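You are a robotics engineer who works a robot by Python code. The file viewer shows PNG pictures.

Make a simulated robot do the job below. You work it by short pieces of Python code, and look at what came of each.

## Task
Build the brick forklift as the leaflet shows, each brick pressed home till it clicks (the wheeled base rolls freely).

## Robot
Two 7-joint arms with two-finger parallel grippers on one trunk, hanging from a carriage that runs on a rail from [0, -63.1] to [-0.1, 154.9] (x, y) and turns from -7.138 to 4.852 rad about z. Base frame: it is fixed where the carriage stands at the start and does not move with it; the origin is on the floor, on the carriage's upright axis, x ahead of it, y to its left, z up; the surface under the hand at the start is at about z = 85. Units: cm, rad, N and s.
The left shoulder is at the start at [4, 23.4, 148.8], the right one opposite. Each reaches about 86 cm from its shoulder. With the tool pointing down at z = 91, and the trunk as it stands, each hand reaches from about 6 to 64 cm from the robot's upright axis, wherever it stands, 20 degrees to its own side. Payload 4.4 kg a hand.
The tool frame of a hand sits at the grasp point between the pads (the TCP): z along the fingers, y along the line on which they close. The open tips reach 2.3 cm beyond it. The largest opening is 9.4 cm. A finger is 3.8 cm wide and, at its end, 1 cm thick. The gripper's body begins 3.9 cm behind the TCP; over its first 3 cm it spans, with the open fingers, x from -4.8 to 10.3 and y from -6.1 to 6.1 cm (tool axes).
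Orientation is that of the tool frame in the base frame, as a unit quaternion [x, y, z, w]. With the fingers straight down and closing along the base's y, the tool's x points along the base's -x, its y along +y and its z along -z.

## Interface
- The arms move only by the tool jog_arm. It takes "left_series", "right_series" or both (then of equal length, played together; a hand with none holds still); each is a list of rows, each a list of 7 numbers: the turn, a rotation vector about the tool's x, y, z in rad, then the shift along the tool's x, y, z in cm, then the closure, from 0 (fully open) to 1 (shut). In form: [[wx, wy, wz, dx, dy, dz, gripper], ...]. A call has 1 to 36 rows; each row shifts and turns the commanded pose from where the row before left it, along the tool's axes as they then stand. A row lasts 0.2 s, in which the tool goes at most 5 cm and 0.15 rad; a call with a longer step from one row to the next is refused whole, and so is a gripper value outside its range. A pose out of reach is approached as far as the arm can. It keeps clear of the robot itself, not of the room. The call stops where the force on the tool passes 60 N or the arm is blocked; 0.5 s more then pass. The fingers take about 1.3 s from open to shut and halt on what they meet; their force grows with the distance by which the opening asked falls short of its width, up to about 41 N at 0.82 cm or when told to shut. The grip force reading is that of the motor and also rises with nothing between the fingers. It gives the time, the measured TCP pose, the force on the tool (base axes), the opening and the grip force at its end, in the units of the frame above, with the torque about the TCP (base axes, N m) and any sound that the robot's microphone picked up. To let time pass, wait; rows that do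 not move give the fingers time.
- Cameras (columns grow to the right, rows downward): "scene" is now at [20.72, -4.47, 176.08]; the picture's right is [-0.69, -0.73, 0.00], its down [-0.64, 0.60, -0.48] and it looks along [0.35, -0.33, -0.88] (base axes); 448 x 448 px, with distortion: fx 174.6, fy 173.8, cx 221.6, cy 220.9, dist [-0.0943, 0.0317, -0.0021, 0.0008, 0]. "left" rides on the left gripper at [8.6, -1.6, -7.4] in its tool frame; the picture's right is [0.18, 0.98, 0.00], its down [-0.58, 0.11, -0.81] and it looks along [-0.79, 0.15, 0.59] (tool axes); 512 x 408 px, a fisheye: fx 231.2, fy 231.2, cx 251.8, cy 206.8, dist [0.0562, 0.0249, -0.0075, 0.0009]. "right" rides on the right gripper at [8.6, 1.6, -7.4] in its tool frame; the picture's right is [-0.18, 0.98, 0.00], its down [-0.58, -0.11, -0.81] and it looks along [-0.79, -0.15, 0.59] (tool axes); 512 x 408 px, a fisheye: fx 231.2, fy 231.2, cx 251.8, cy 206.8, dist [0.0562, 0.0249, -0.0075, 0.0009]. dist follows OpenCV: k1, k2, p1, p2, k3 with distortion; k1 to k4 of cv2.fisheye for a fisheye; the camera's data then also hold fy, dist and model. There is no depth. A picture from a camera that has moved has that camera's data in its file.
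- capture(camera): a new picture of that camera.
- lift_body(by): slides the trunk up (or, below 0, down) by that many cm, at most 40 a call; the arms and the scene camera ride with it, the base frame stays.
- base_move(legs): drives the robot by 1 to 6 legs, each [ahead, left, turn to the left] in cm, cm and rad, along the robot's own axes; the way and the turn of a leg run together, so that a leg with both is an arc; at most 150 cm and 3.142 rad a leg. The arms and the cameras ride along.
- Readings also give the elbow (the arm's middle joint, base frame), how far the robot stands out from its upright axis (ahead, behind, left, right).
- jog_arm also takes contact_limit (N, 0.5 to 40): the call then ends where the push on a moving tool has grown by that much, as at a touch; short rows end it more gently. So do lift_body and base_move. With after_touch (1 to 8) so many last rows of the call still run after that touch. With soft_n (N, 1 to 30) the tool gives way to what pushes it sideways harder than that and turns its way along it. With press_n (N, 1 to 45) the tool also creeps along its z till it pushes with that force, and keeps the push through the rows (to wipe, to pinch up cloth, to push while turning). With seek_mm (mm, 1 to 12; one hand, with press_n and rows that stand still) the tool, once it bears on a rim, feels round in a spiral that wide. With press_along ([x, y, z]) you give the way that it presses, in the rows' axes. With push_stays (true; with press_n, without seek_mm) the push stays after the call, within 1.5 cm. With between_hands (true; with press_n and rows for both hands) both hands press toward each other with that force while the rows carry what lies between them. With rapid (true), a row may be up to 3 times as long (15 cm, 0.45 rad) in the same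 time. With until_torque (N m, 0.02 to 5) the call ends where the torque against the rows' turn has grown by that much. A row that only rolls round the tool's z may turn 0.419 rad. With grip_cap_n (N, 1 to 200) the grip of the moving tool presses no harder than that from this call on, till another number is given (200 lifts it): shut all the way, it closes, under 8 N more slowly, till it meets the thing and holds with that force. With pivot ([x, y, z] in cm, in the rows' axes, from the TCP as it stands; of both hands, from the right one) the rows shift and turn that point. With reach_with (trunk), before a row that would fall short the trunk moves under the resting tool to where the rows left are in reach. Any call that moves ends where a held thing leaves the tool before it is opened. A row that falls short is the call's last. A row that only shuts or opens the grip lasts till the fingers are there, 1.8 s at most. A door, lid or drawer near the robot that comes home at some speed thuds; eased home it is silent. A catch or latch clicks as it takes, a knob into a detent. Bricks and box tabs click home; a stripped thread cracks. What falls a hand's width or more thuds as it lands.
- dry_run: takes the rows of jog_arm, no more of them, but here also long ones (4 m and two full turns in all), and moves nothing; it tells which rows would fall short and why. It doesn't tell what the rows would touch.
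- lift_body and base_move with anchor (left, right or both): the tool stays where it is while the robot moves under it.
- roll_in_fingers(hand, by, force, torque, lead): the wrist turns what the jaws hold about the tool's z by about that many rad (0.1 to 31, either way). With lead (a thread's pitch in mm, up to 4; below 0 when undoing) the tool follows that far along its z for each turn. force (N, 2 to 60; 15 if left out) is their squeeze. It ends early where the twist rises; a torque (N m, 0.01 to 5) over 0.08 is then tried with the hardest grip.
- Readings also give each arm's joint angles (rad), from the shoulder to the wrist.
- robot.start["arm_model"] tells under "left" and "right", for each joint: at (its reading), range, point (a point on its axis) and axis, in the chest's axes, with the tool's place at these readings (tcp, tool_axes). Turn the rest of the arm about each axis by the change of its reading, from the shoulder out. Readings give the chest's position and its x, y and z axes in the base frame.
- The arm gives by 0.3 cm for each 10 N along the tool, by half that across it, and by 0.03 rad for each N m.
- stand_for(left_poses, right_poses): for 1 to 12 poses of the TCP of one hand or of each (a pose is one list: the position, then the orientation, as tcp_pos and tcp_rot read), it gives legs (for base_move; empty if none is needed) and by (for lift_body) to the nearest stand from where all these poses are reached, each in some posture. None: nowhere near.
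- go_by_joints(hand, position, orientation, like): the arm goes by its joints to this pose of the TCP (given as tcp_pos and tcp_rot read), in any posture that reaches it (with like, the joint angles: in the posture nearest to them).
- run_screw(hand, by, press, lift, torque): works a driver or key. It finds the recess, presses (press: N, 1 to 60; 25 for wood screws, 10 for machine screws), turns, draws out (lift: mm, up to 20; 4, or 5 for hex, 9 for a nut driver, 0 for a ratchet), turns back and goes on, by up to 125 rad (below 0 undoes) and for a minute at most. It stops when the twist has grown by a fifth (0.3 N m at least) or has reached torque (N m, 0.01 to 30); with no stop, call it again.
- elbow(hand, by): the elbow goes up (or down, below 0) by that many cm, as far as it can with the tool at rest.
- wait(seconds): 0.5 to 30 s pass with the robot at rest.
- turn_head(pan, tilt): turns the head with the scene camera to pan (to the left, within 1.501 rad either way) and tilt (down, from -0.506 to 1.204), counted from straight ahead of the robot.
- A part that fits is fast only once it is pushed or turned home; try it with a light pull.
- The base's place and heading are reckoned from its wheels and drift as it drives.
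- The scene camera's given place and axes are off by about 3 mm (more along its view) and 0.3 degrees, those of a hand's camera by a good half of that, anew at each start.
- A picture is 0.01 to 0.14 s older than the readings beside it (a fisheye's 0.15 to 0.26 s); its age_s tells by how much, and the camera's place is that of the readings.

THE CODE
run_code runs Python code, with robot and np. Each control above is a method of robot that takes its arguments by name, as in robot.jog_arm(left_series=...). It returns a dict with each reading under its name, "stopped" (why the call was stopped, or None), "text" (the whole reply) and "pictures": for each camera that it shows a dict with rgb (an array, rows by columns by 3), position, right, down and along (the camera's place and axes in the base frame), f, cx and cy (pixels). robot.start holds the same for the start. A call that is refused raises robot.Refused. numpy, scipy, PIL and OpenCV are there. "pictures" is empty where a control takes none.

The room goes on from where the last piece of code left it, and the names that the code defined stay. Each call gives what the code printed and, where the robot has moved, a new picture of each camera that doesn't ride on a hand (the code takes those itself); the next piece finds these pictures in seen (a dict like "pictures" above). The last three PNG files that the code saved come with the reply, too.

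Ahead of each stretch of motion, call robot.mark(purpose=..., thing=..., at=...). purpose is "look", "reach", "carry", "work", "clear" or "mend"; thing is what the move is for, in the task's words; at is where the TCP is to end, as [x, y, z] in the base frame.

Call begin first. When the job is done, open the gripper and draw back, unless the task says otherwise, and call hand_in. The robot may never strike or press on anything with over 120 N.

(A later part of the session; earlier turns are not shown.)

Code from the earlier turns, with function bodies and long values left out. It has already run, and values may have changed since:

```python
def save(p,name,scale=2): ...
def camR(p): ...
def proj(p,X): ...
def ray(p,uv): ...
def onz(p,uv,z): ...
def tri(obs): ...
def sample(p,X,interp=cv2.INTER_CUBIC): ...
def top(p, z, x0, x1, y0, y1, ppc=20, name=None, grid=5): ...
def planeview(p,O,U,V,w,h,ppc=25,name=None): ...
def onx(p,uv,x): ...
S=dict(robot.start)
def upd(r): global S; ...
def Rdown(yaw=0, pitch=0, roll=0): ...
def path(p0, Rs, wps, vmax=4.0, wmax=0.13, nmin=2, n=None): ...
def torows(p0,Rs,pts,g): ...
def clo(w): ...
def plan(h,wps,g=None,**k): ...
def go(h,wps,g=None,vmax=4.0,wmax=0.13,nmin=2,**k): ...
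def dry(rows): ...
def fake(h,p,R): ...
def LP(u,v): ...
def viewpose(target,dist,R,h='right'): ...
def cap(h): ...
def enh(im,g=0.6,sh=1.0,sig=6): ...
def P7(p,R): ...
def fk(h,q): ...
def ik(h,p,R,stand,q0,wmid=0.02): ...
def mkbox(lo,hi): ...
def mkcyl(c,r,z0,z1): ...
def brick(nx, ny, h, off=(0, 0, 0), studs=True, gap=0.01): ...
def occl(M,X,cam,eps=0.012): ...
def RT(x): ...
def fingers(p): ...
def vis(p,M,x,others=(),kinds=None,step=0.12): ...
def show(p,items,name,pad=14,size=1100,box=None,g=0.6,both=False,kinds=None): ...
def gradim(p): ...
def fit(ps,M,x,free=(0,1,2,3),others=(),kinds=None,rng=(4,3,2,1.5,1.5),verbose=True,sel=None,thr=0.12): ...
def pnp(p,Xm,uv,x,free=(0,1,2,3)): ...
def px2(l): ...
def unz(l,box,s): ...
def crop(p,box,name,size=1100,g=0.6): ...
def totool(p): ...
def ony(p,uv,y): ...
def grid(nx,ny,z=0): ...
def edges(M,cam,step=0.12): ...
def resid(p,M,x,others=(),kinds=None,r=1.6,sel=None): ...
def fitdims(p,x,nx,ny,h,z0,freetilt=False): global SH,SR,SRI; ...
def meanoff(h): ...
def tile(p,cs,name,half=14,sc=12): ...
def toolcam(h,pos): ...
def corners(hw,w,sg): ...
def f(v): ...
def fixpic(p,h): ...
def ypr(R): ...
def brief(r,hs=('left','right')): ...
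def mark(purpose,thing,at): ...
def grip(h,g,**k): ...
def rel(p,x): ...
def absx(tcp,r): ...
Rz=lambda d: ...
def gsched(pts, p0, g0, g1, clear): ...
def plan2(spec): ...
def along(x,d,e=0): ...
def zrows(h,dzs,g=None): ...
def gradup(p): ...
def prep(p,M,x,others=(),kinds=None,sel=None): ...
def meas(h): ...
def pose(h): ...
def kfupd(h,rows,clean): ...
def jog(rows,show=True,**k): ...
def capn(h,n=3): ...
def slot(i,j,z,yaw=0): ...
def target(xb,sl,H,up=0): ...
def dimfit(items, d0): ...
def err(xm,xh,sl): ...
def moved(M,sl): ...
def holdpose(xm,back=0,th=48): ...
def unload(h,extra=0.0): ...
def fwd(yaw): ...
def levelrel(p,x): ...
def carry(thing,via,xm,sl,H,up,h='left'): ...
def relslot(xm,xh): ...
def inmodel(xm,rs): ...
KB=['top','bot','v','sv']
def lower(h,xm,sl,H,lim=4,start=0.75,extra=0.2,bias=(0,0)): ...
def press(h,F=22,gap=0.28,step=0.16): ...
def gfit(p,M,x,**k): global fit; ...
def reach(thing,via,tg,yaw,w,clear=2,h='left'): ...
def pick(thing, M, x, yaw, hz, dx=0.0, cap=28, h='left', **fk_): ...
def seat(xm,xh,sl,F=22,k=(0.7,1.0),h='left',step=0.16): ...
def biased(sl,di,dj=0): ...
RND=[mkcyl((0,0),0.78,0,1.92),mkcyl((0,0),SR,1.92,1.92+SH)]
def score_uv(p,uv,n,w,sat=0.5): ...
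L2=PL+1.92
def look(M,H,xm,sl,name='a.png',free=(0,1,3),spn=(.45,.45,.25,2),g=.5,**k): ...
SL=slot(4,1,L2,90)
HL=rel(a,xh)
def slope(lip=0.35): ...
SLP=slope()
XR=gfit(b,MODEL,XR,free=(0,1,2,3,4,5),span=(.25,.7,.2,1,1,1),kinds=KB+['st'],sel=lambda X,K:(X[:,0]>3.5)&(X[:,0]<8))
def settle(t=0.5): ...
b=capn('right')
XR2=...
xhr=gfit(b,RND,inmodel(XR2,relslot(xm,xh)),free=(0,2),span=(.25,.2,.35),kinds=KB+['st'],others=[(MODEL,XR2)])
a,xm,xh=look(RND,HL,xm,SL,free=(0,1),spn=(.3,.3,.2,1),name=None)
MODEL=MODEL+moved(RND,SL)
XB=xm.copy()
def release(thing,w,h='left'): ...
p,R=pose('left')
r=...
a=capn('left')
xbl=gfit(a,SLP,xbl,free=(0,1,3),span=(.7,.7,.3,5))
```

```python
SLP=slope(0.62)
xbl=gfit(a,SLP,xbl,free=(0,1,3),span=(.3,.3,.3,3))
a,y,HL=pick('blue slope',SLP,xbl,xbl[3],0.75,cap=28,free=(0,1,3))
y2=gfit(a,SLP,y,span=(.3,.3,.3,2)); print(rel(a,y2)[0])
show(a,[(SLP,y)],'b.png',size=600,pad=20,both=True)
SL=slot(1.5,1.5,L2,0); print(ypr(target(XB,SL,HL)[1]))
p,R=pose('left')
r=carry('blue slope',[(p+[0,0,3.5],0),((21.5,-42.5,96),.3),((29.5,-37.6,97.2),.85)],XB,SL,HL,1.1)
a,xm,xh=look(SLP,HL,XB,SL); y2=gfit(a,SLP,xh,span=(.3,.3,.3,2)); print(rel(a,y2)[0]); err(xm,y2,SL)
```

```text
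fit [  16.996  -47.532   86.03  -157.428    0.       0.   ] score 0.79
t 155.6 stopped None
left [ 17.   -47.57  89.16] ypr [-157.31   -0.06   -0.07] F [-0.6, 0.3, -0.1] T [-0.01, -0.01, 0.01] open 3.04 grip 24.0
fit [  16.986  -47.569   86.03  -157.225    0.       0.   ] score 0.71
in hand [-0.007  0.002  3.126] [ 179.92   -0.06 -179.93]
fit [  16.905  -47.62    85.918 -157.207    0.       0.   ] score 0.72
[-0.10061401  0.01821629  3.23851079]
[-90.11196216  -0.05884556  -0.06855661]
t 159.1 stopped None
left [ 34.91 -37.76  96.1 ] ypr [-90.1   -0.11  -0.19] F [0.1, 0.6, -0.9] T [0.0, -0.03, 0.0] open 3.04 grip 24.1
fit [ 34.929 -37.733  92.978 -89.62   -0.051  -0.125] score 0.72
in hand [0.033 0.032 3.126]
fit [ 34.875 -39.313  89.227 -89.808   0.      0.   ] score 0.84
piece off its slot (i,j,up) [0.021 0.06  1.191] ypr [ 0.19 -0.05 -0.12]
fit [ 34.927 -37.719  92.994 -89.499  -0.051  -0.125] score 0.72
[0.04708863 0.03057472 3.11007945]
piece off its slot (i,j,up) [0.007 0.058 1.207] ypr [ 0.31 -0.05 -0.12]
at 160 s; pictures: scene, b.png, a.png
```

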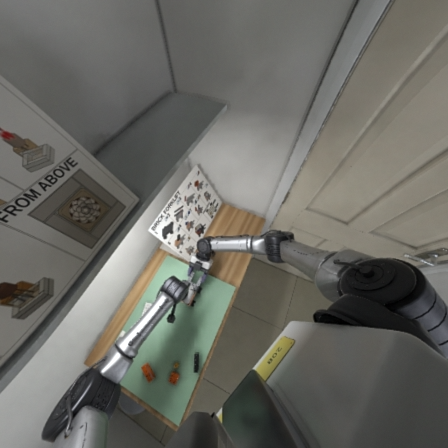

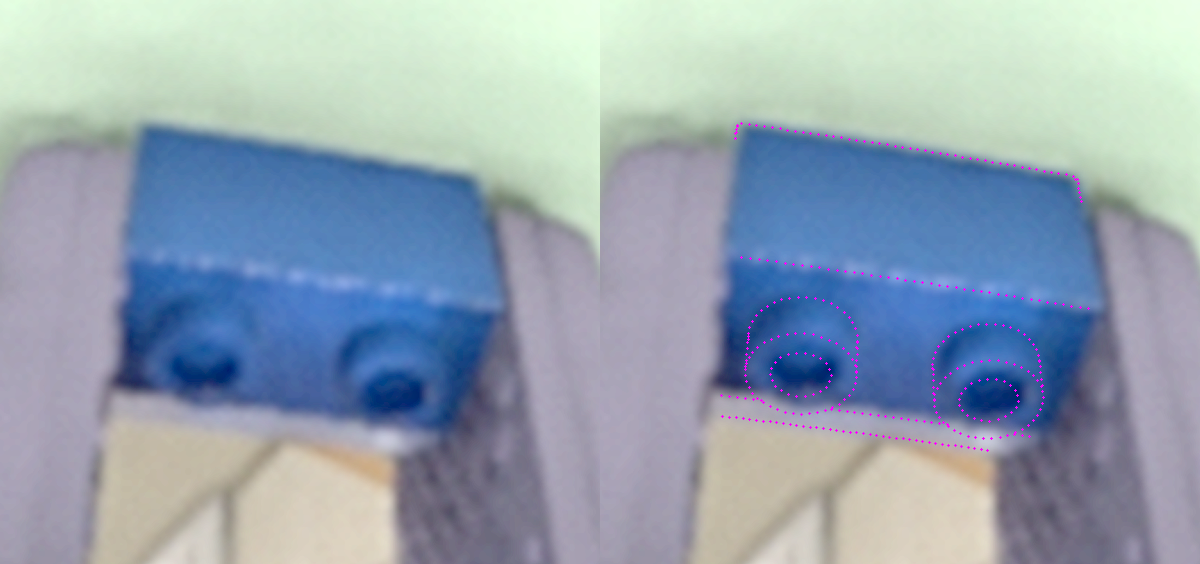

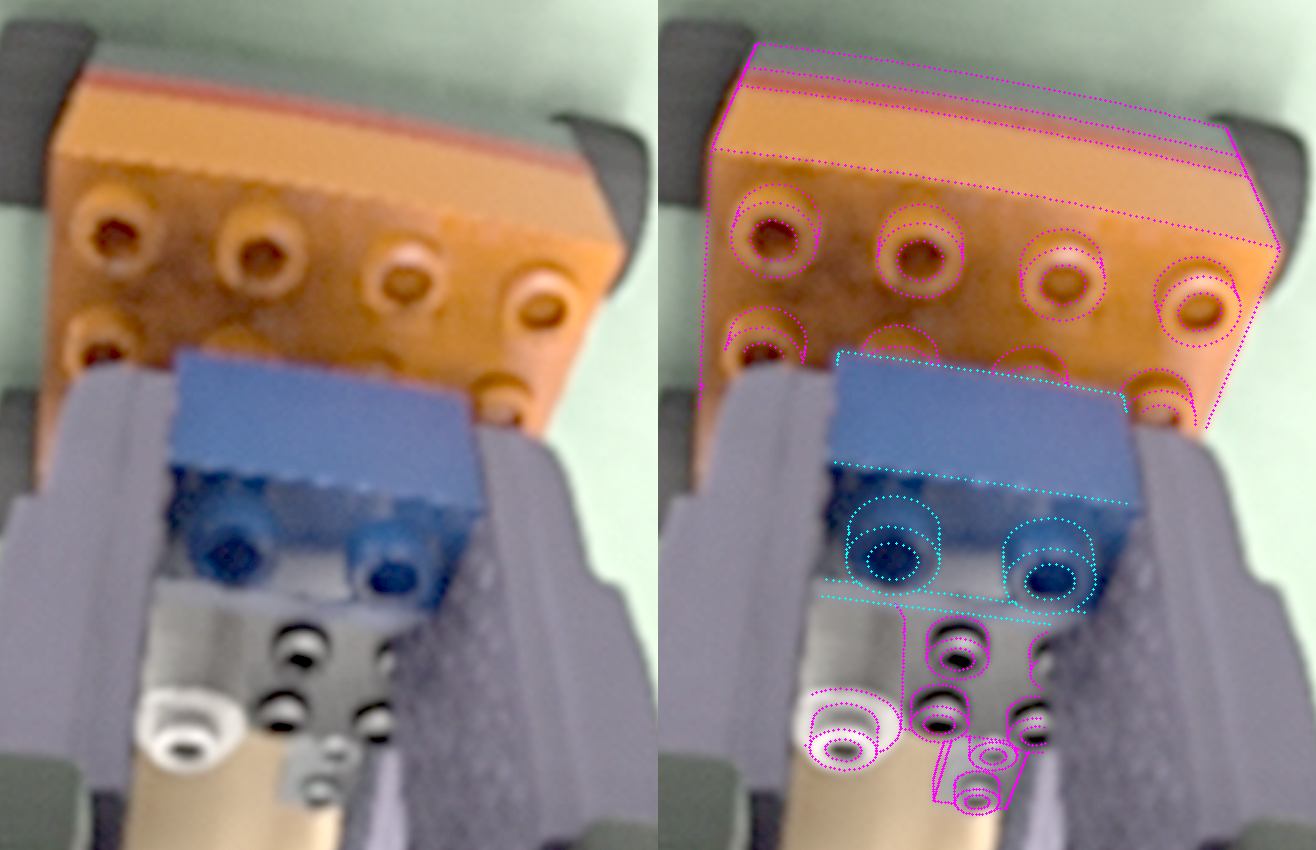

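```python
def seek(F=22,mm=2,h='left'):
    r=jog({h:zrows(h,[0,0,0,0])},press_n=F,seek_mm=mm); return r
def lower(h,xm,sl,H,lim=4,start=0.75,extra=0.2,bias=(0,0)):
    pt,Rt=target(xm,biased(sl,*bias),H,start)
    rows=plan(h,[(pt,Rt)],vmax=.45)+zrows(h,[0.1]*int(round((start+extra)/0.1)))
    return jog({h:rows},contact_limit=lim)
HL=rel(a,xh); HL[0][1]=0.015
mark('work','blue slope',target(xm,SL,HL,0)[0])
r=lower('left',xm,SL,HL,start=0.7)
a,xm,xh=look(SLP,HL,xm,SL,spn=(.3,.3,.2,1),name=None)
d,e=err(xm,xh,SL)
r=seat(xm,xh,SL,20) if d[2]<0.36 and np.hypot(d[0],d[1])<0.07 and d[2]>0.24 else seek()
a,xm,xh=look(SLP,HL,xm,SL,spn=(.3,.3,.2,1))
```

```text
t 161.8 stopped stopped in row 8 (left hand): the force on the tool changed by as much as was asked; the commanded pose now lies on the row's line, as far along as the tool got
left [ 34.79 -37.67  95.35] ypr [-90.29  -0.07  -0.21] F [-0.1, 0.2, 0.1] T [0.02, 0.03, 0.01] open 3.04 grip 24.2
  >> stopped in row 8 (left hand) the force on the tool changed by as much as was asked; the commanded pose now lies on the row's line, as far along as the tool got
fit [ 34.792 -37.644  92.222 -89.925  -0.008  -0.144] score 0.78
in hand [0.028 0.017 3.126]
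fit [ 34.813 -39.304  89.267 -89.835   0.      0.   ] score 0.86
piece off its slot (i,j,up) [-0.061 -0.016  0.394] ypr [-0.09 -0.01 -0.14]
piece off its slot (i,j,up) [-0.061 -0.016  0.394] ypr [-0.09 -0.01 -0.14]
t 165.2 stopped stopped in row 4 (left hand): it sank and bears again, or is held from two sides; the commanded pose is now the measured one
left [ 34.79 -37.81  94.88] ypr [-89.85  -0.18  -0.29] F [0.2, -1.3, 1.0] T [0.0, 0.05, 0.0] open 3.06 grip 24.1
  >> left_mean force [-0.92, 1.14, 10.33]
  >> right_mean force [-0.45, -1.11, 0.13]
  >> the left tool went since the first touch [-0.02, -0.07, -0.42]
  >> heard click
  >> stopped in row 4 (left hand) it sank and bears again, or is held from two sides; the commanded pose is now the measured one
fit [ 34.775 -37.813  91.75  -90.18   -0.121  -0.218] score 0.73
in hand [ 0.005 -0.002  3.126]
fit [ 34.792 -39.324  89.231 -89.854   0.      0.   ] score 0.87
piece off its slot (i,j,up) [ 0.089 -0.013 -0.041] ypr [-0.33 -0.12 -0.22]
at 165 s; pictures: scene, a.png
```

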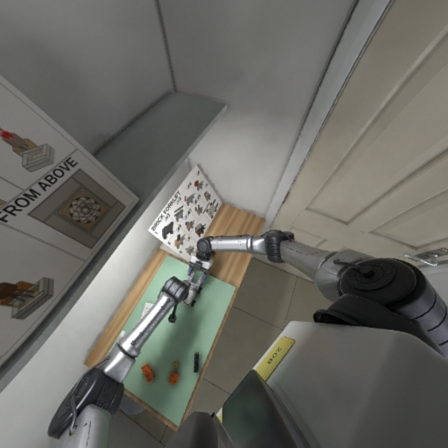

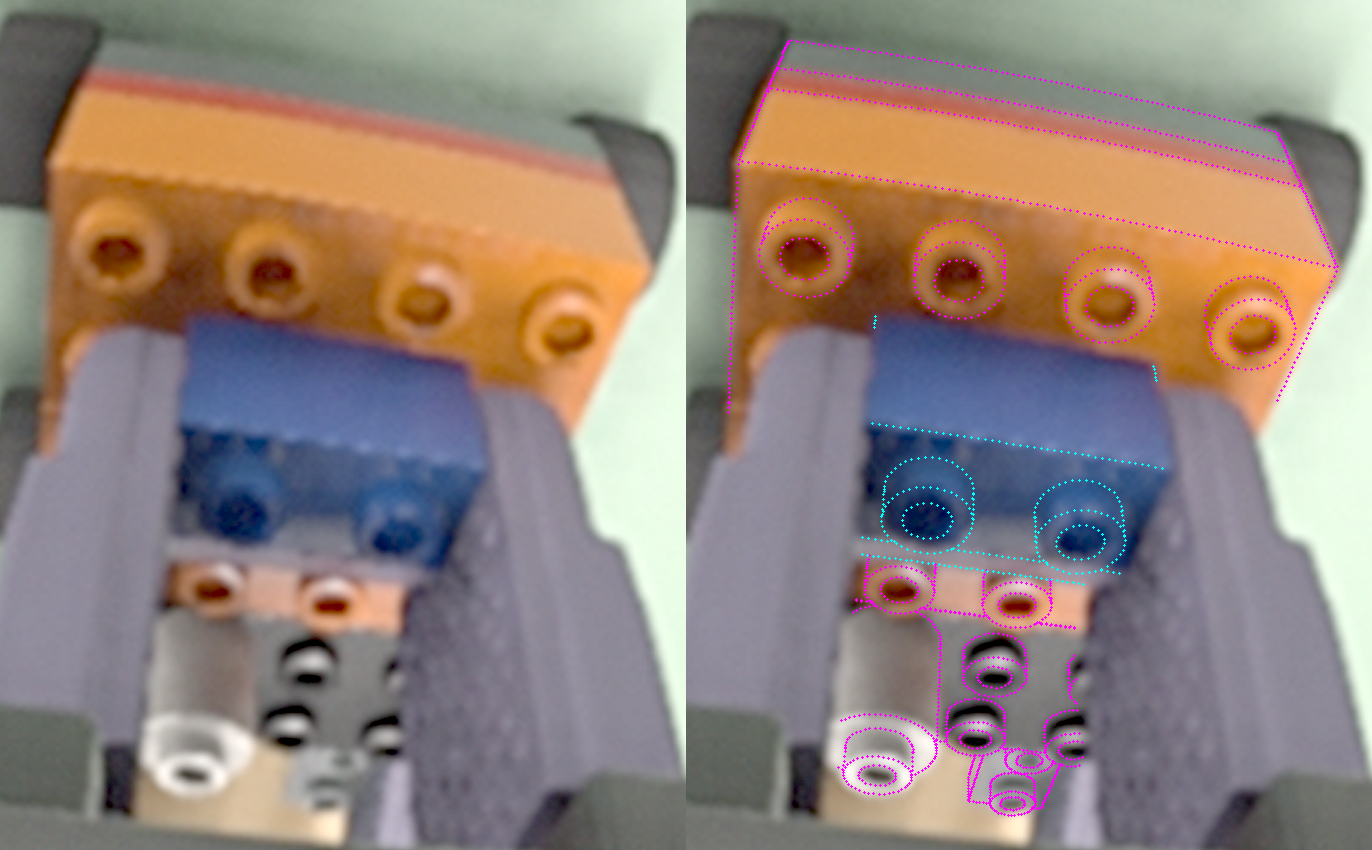

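```python
MODEL=MODEL+moved(SLP,SL); XB=xm.copy(); XB[2]=89.23
def window():
    w=3.19; d=.79; t=.55
    return [dict(mkbox([-w,-d,0],[w,d,3.84]))]+brick(4,1,3.84)[1:]
WIN=window()
release('blue slope',4.2)
p,R=pose('left')
r=reach('black window',[(p+[0,0,2.6],0),((26,-26,97.3),.6)],(18.7,-16.6,94.4),-155,7.5,clear=2.0)
a=capn('left'); save(a,'b.png')
xkw=gfit(a,WIN,[18.7,-16.6,86.08,-65],free=(0,1,3),span=(.9,.9,.3,7),N=8000); print(rel(a,xkw)[0]); y=gfit(a,WIN,xkw,span=(.3,.3,.4,2),kinds=['st','si','sb'])
show(a,[(WIN,xkw)],'a.png',size=900,pad=14,both=True,g=.45);
```

```text
t 166.0 stopped None
left [ 34.79 -37.8   94.88] ypr [-89.85  -0.18  -0.29] F [0.3, 0.0, 0.0] T [-0.01, -0.02, -0.03] open 4.11 grip 0.0
  >> left_mean force [0.02, -0.4, -0.15]
  >> right_mean force [0.01, 0.41, -0.03]
t 169.0 stopped None
left [ 18.65 -16.6   94.38] ypr [-154.97    0.16    0.26] F [0.6, -0.3, -0.7] T [0.03, 0.01, 0.0] open 7.44 grip 0.0
fit [ 18.579 -16.095  86.08  -65.323   0.      0.   ] score 0.95
[ 0.12925365 -0.52030502  8.2978117 ]
fit [ 18.665 -16.047  86.155 -65.106   0.      0.   ] score 0.73
at 170 s; pictures: scene, b.png, a.png
```

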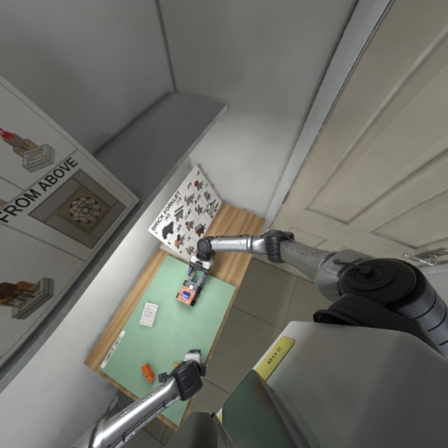

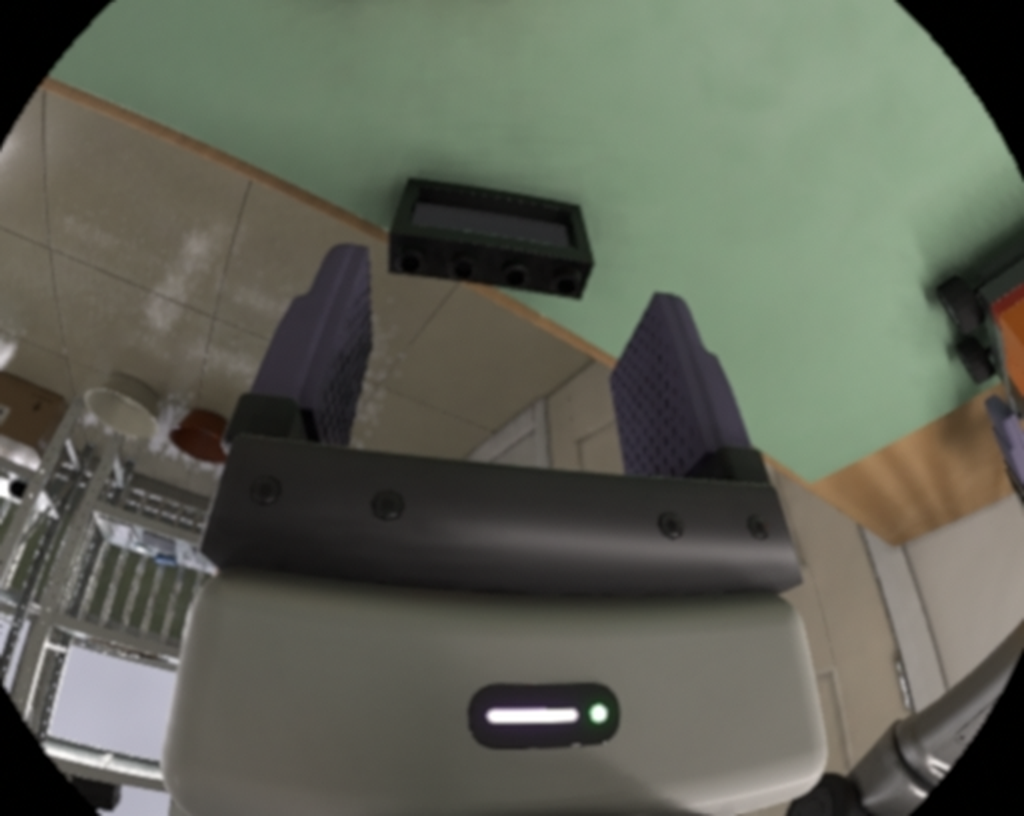

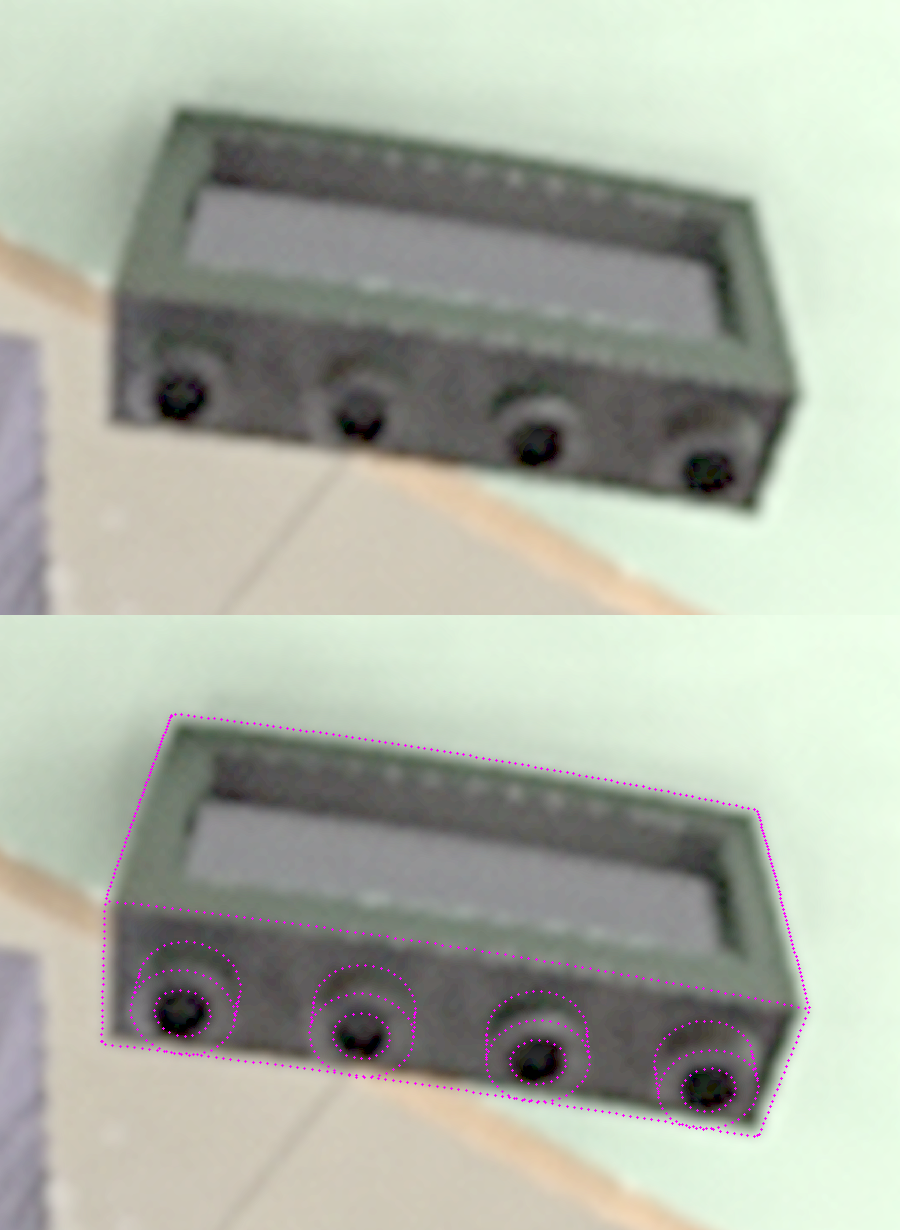

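```python
xkw[2]=86.1
a,y,HL=pick('black window',WIN,xkw,xkw[3]-90,1.0,cap=28,free=(0,1,3))
y2=gfit(a,WIN,y,span=(.3,.3,.3,2),kinds=['st','si','sb']); print(rel(a,y2)[0])
show(a,[(WIN,y)],'b.png',size=800,pad=14,both=True,g=.45)
SL=slot(5,1.5,L2,90); print(ypr(target(XB,SL,HL)[1]))
p,R=pose('left'); pt=target(XB,biased(SL,.35),HL,1.1)[0]
r=carry('black window',[(p+[0,0,3.5],0),((23.5,-26,97.6),.45),((31.5,-39.5,98.4),.97),(pt+[0,0,1.9],1)],XB,biased(SL,.35),HL,1.1)
print(S['right_wrist_force'])
a,xm,xh=look(WIN,HL,XB,SL,g=.45); y2=gfit(a,WIN,xh,span=(.3,.3,.3,2)); print(rel(a,y2)[0]); err(xm,y2,SL)
```

```text
t 172.4 stopped None
left [ 18.61 -16.15  89.51] ypr [-155.29   -0.22   -0.18] F [0.6, 0.2, -0.5] T [-0.01, -0.01, -0.01] open 6.32 grip 23.1
fit [ 18.511 -16.192  86.1   -65.198   0.      0.   ] score 0.88
in hand [-0.099  0.007  3.405] [  89.91    0.18 -179.78]
fit [ 18.518 -16.194  86.065 -65.161   0.      0.   ] score 0.69
[-0.09328992  0.01212614  3.44069429]
[-89.94425618  -0.22151407  -0.17533857]
t 176.3 stopped None
left [ 34.81 -43.55  96.29] ypr [-89.96  -0.37  -0.07] F [0.0, -1.2, 0.5] T [0.0, 0.03, -0.02] open 6.32 grip 23.2
[0.4, -0.1, -1.2]
fit [ 34.833 -43.682  92.887   0.022  -0.101  -0.145] score 0.68
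in hand [-0.111  0.03   3.405]
fit [ 34.792 -39.367  89.279 -89.988   0.      0.   ] score 0.88
piece off its slot (i,j,up) [0.315 0.04  1.048] ypr [ 0.01 -0.1  -0.14]
fit [ 34.867 -43.855  92.736   0.224  -0.101  -0.145] score 0.71
[-0.2836531   0.06431126  3.55723094]
piece off its slot (i,j,up) [0.489 0.074 0.897] ypr [ 0.21 -0.1  -0.14]
at 177 s; pictures: scene, b.png, a.png
```

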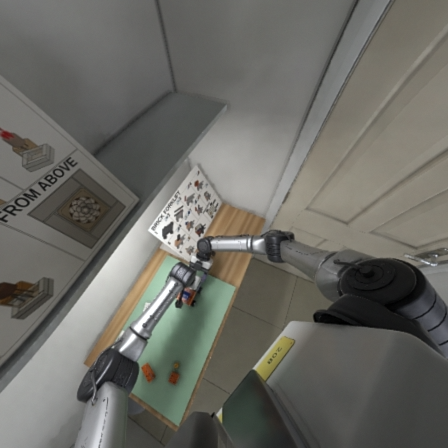

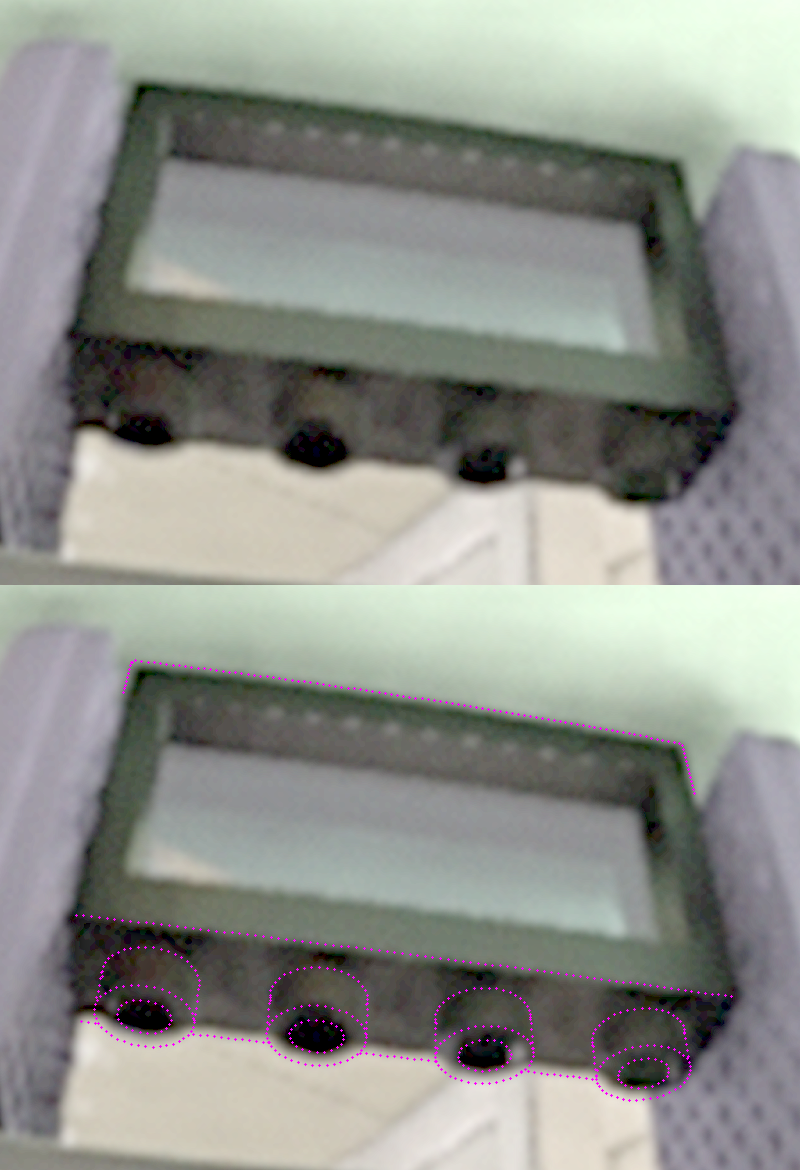

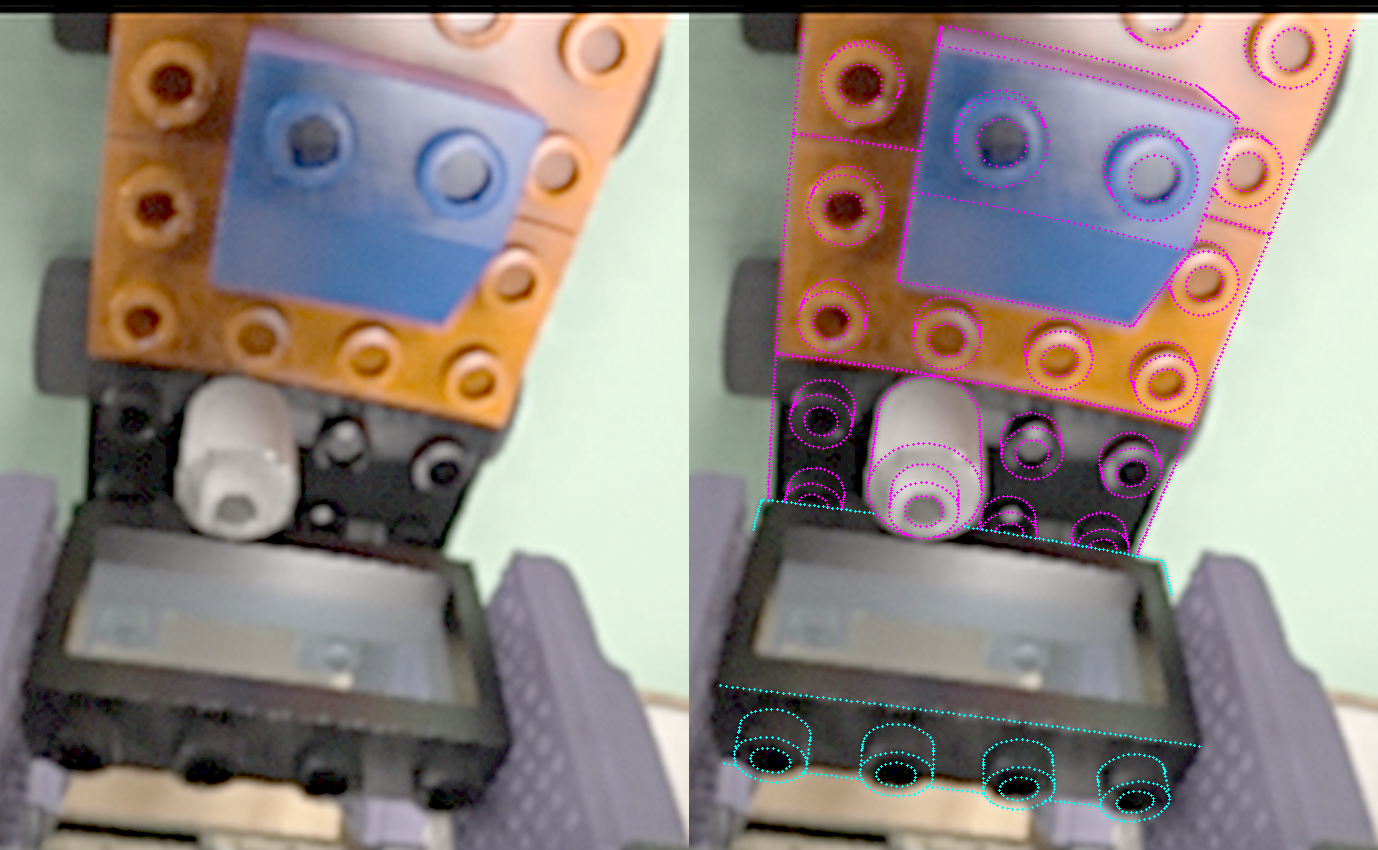

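```python
b=capn('right'); SRI=.28
XR2=gfit(b,MODEL,XR2,free=(0,1,2),span=(.2,.5,.2),kinds=KB+['st'],sel=lambda X,K:(X[:,0]>3.5)&(X[:,0]<5)&(X[:,2]<3.1))
xhr=gfit(b,WIN,inmodel(XR2,relslot(xm,xh)),free=(0,2),span=(.25,.2,.35),kinds=KB,others=[(MODEL,XR2)]); err(XR2,xhr,SL)
show(b,[(MODEL,XR2),(WIN,xhr)],'b.png',size=1300,box=(195,165,325,235),both=True,g=.5,kinds=KB+['st']); SRI=.25
```

```text
fit [ 35.087 -39.117  89.233 -89.8     0.      0.151] score 1.06
fit [ 35.144 -43.432  92.992   0.21   -0.252  -0.145] score 1.17
piece off its slot (i,j,up) [0.315 0.051 1.198] ypr [ 0.01 -0.1  -0.14]
at 177 s; pictures: b.png
```

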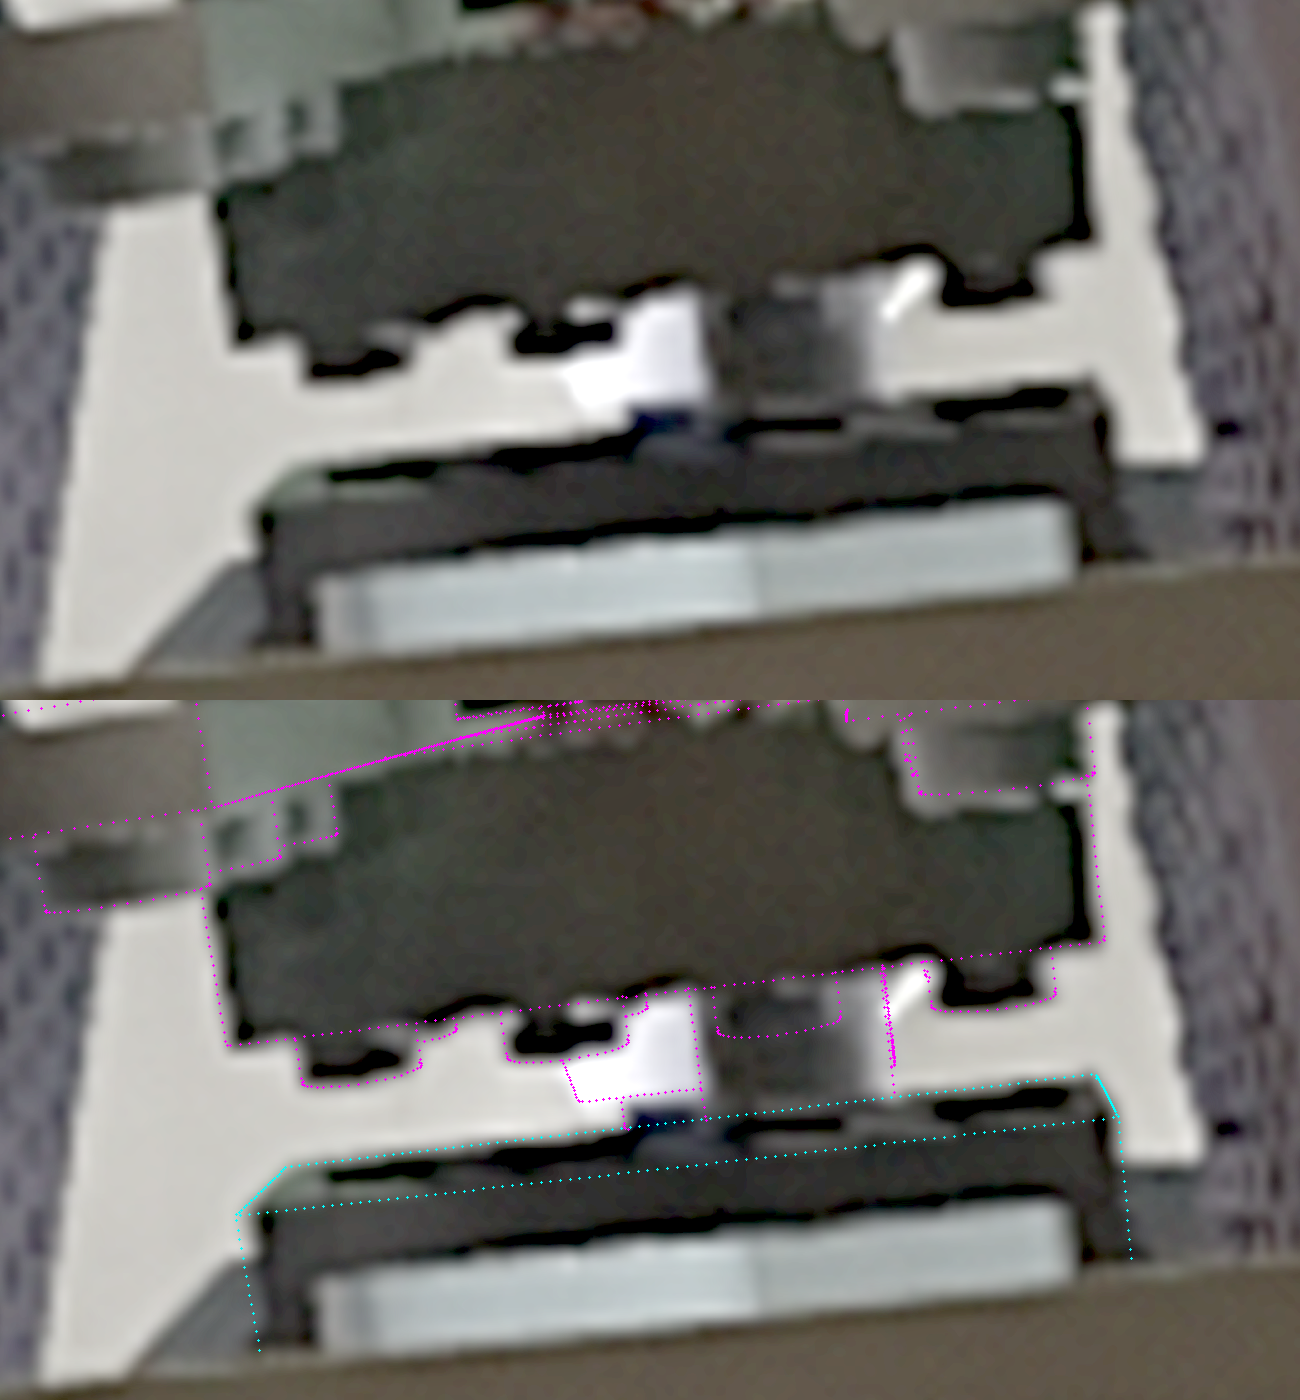

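```python
HL=rel(a,xh); HL[0][1]=0.025
mark('work','black window',target(xm,SL,HL,0)[0])
r=lower('left',xm,SL,HL,start=0.68,bias=(0.08,0))
a,xm,xh=look(WIN,HL,xm,SL,spn=(.3,.3,.2,1),name=None,g=.45)
b=capn('right'); SRI=.28
xhr=gfit(b,WIN,inmodel(XR2,relslot(xm,xh)),free=(0,2),span=(.25,.2,.35),kinds=KB,others=[(MODEL,XR2)]); err(XR2,xhr,SL)
show(b,[(MODEL,XR2),(WIN,xhr)],'b.png',size=1100,box=(195,165,325,235),both=True,g=.5,kinds=KB+['st']); SRI=.25
```

```text
t 178.9 stopped stopped in row 8 (left hand): the force on the tool changed by as much as was asked; the commanded pose now lies on the row's line, as far along as the tool got
left [ 34.86 -43.33  95.54] ypr [-90.01   0.08  -0.3 ] F [0.2, -0.5, 0.3] T [0.06, -0.01, -0.04] open 6.32 grip 22.9
  >> stopped in row 8 (left hand) the force on the tool changed by as much as was asked; the commanded pose now lies on the row's line, as far along as the tool got
fit [ 34.882 -43.422  92.137  -0.077   0.129   0.3  ] score 0.62
in hand [-0.101  0.04   3.405]
fit [ 34.84  -39.347  89.285 -89.568   0.      0.   ] score 0.87
piece off its slot (i,j,up) [0.076 0.012 0.292] ypr [-0.51  0.13  0.3 ]
fit [ 35.103 -43.193  91.994  -0.309  -0.023   0.301] score 1.09
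piece off its slot (i,j,up) [0.076 0.008 0.2  ] ypr [-0.51  0.13  0.3 ]
at 179 s; pictures: scene, b.png
```

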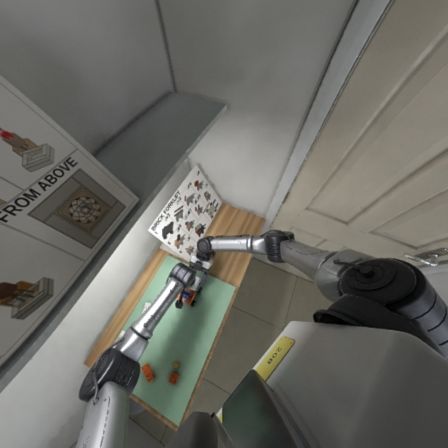

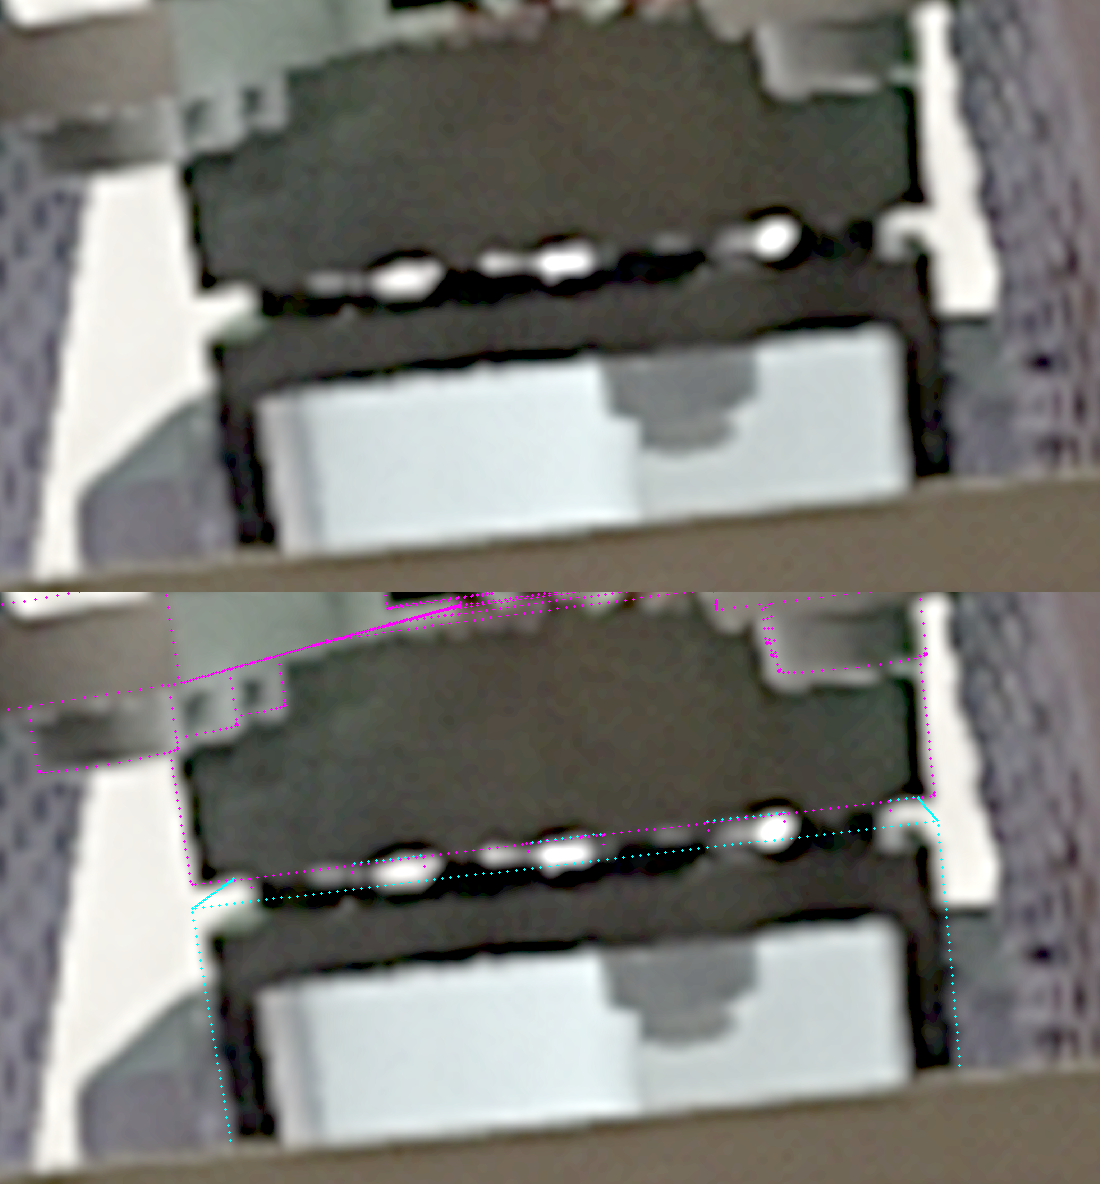

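```python
r=seek(22,2); heard='click' in str(r.get('heard')); settle()
a,xm,xh=look(WIN,HL,xm,SL,spn=(.3,.3,.2,1),name=None,g=.45)
b=capn('right'); crop(b,(190,150,330,235),'c.png',1100,.5)
if heard:
    MODEL=MODEL+moved(WIN,SL); XB=xm.copy(); XB[2]=89.25
    release('black window',7.5)
    p,R=pose('left')
    r=reach('orange window',[(p+[0,0.05,3.9],0),((34.8,-33,99.3),.2),((34.8,-12,97),.85)],(34.8,-4.1,94.4),-115.4,7.5,clear=2.0)
    a=capn('left'); save(a,'b.png')
    xow=gfit(a,WIN,[34.8,-4.1,86.08,-25.4],free=(0,1,3),span=(.7,.7,.3,4)); print(rel(a,xow)[0]); y=gfit(a,WIN,xow,span=(.3,.3,.4,2),kinds=['st','si','sb'])
    show(a,[(WIN,xow)],'a.png',size=800,pad=14,both=True);
```

```text
t 195.7 stopped None
left [ 34.81 -43.45  95.25] ypr [-86.87   0.07  -0.77] F [-0.1, 0.3, 6.4] T [0.01, 0.13, -0.27] open 6.32 grip 22.9
  >> left_mean force [-0.46, 0.31, 7.77]
  >> right_mean force [1.33, -0.32, -0.91]
  >> the left tool went since the first touch [0.01, -0.02, -0.25]
fit [ 34.801 -43.534  91.848   3.454   0.592   0.289] score 0.65
in hand [-0.085  0.029  3.405]
fit [ 34.62  -39.495  89.257 -87.806   0.      0.   ] score 0.88
piece off its slot (i,j,up) [0.043 0.026 0.031] ypr [1.26 0.59 0.29]
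at 196 s; pictures: scene, c.png
```

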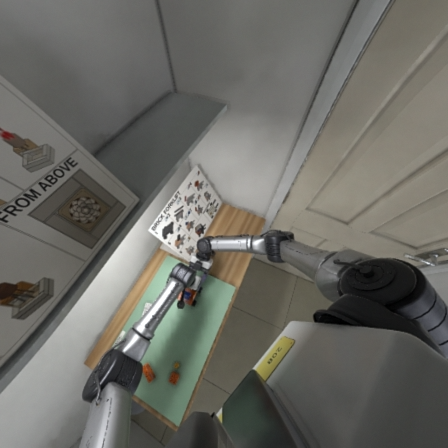

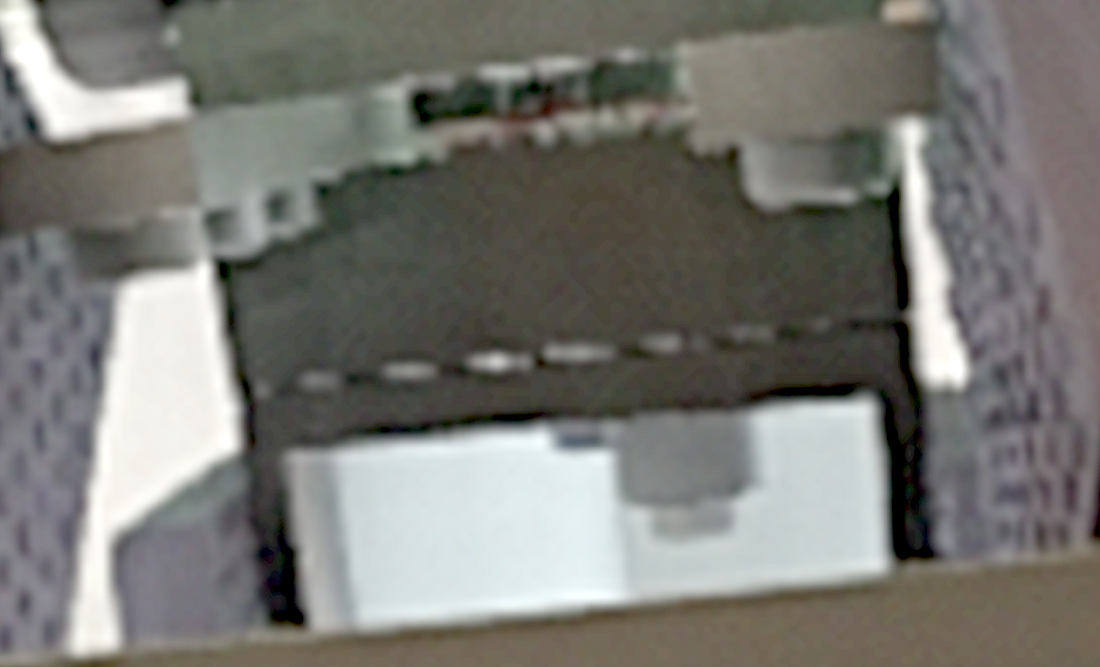

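```python
mark('mend','black window',pose('left')[0]-[0,0,0.1])
r=jog({'left':[[0,0,0.024,0,0,-0.04,1.0],[0,0,0.024,0,0,0,1.0]]+zrows('left',[0,0])}); print(S['right_mean force'])
a,xm,xh=look(WIN,HL,xm,SL,spn=(.4,.4,.2,3),name=None,g=.45)
mark('work','black window',pose('left')[0]-[0,0,0.1])
r=jog({'left':zrows('left',[0.13]*4)},contact_limit=25); heard='click' in str(r.get('heard')); print(S['right_wrist_force'])
settle(); a,xm,xh=look(WIN,HL,xm,SL,spn=(.3,.3,.2,1),g=.45)
b=capn('right'); crop(b,(190,150,330,235),'c.png',1100,.5);
```

```text
t 197.2 stopped None
left [ 34.79 -43.37  95.18] ypr [-90.16   0.01  -0.49] F [0.1, -0.7, 5.1] T [0.02, 0.02, 0.13] open 6.32 grip 22.9
  >> left_mean force [0.67, -0.53, 6.45]
  >> right_mean force [-0.37, 0.4, 0.12]
[-0.37, 0.4, 0.12]
fit [ 34.778 -43.459  91.779   0.261   0.317   0.228] score 0.64
in hand [-0.091  0.015  3.406]
fit [ 34.745 -39.386  89.241 -89.572   0.      0.   ] score 0.86
piece off its slot (i,j,up) [ 0.073  0.003 -0.022] ypr [-0.17  0.32  0.23]
t 198.2 stopped None
left [ 34.84 -43.48  95.16] ypr [-90.24  -0.02  -0.32] F [-0.2, 2.5, 18.9] T [0.19, -0.11, 0.12] open 6.32 grip 23.4
  >> heard click
[-1.3, -2.4, -1.3]
fit [ 34.85  -43.564  91.753  -0.255   0.145   0.2  ] score 0.63
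in hand [-0.08   0.025  3.405]
fit [ 34.807 -39.508  89.264 -89.827   0.      0.   ] score 0.85
piece off its slot (i,j,up) [ 0.056  0.031 -0.071] ypr [-0.43  0.14  0.2 ]
at 199 s; pictures: scene, a.png, c.png
```

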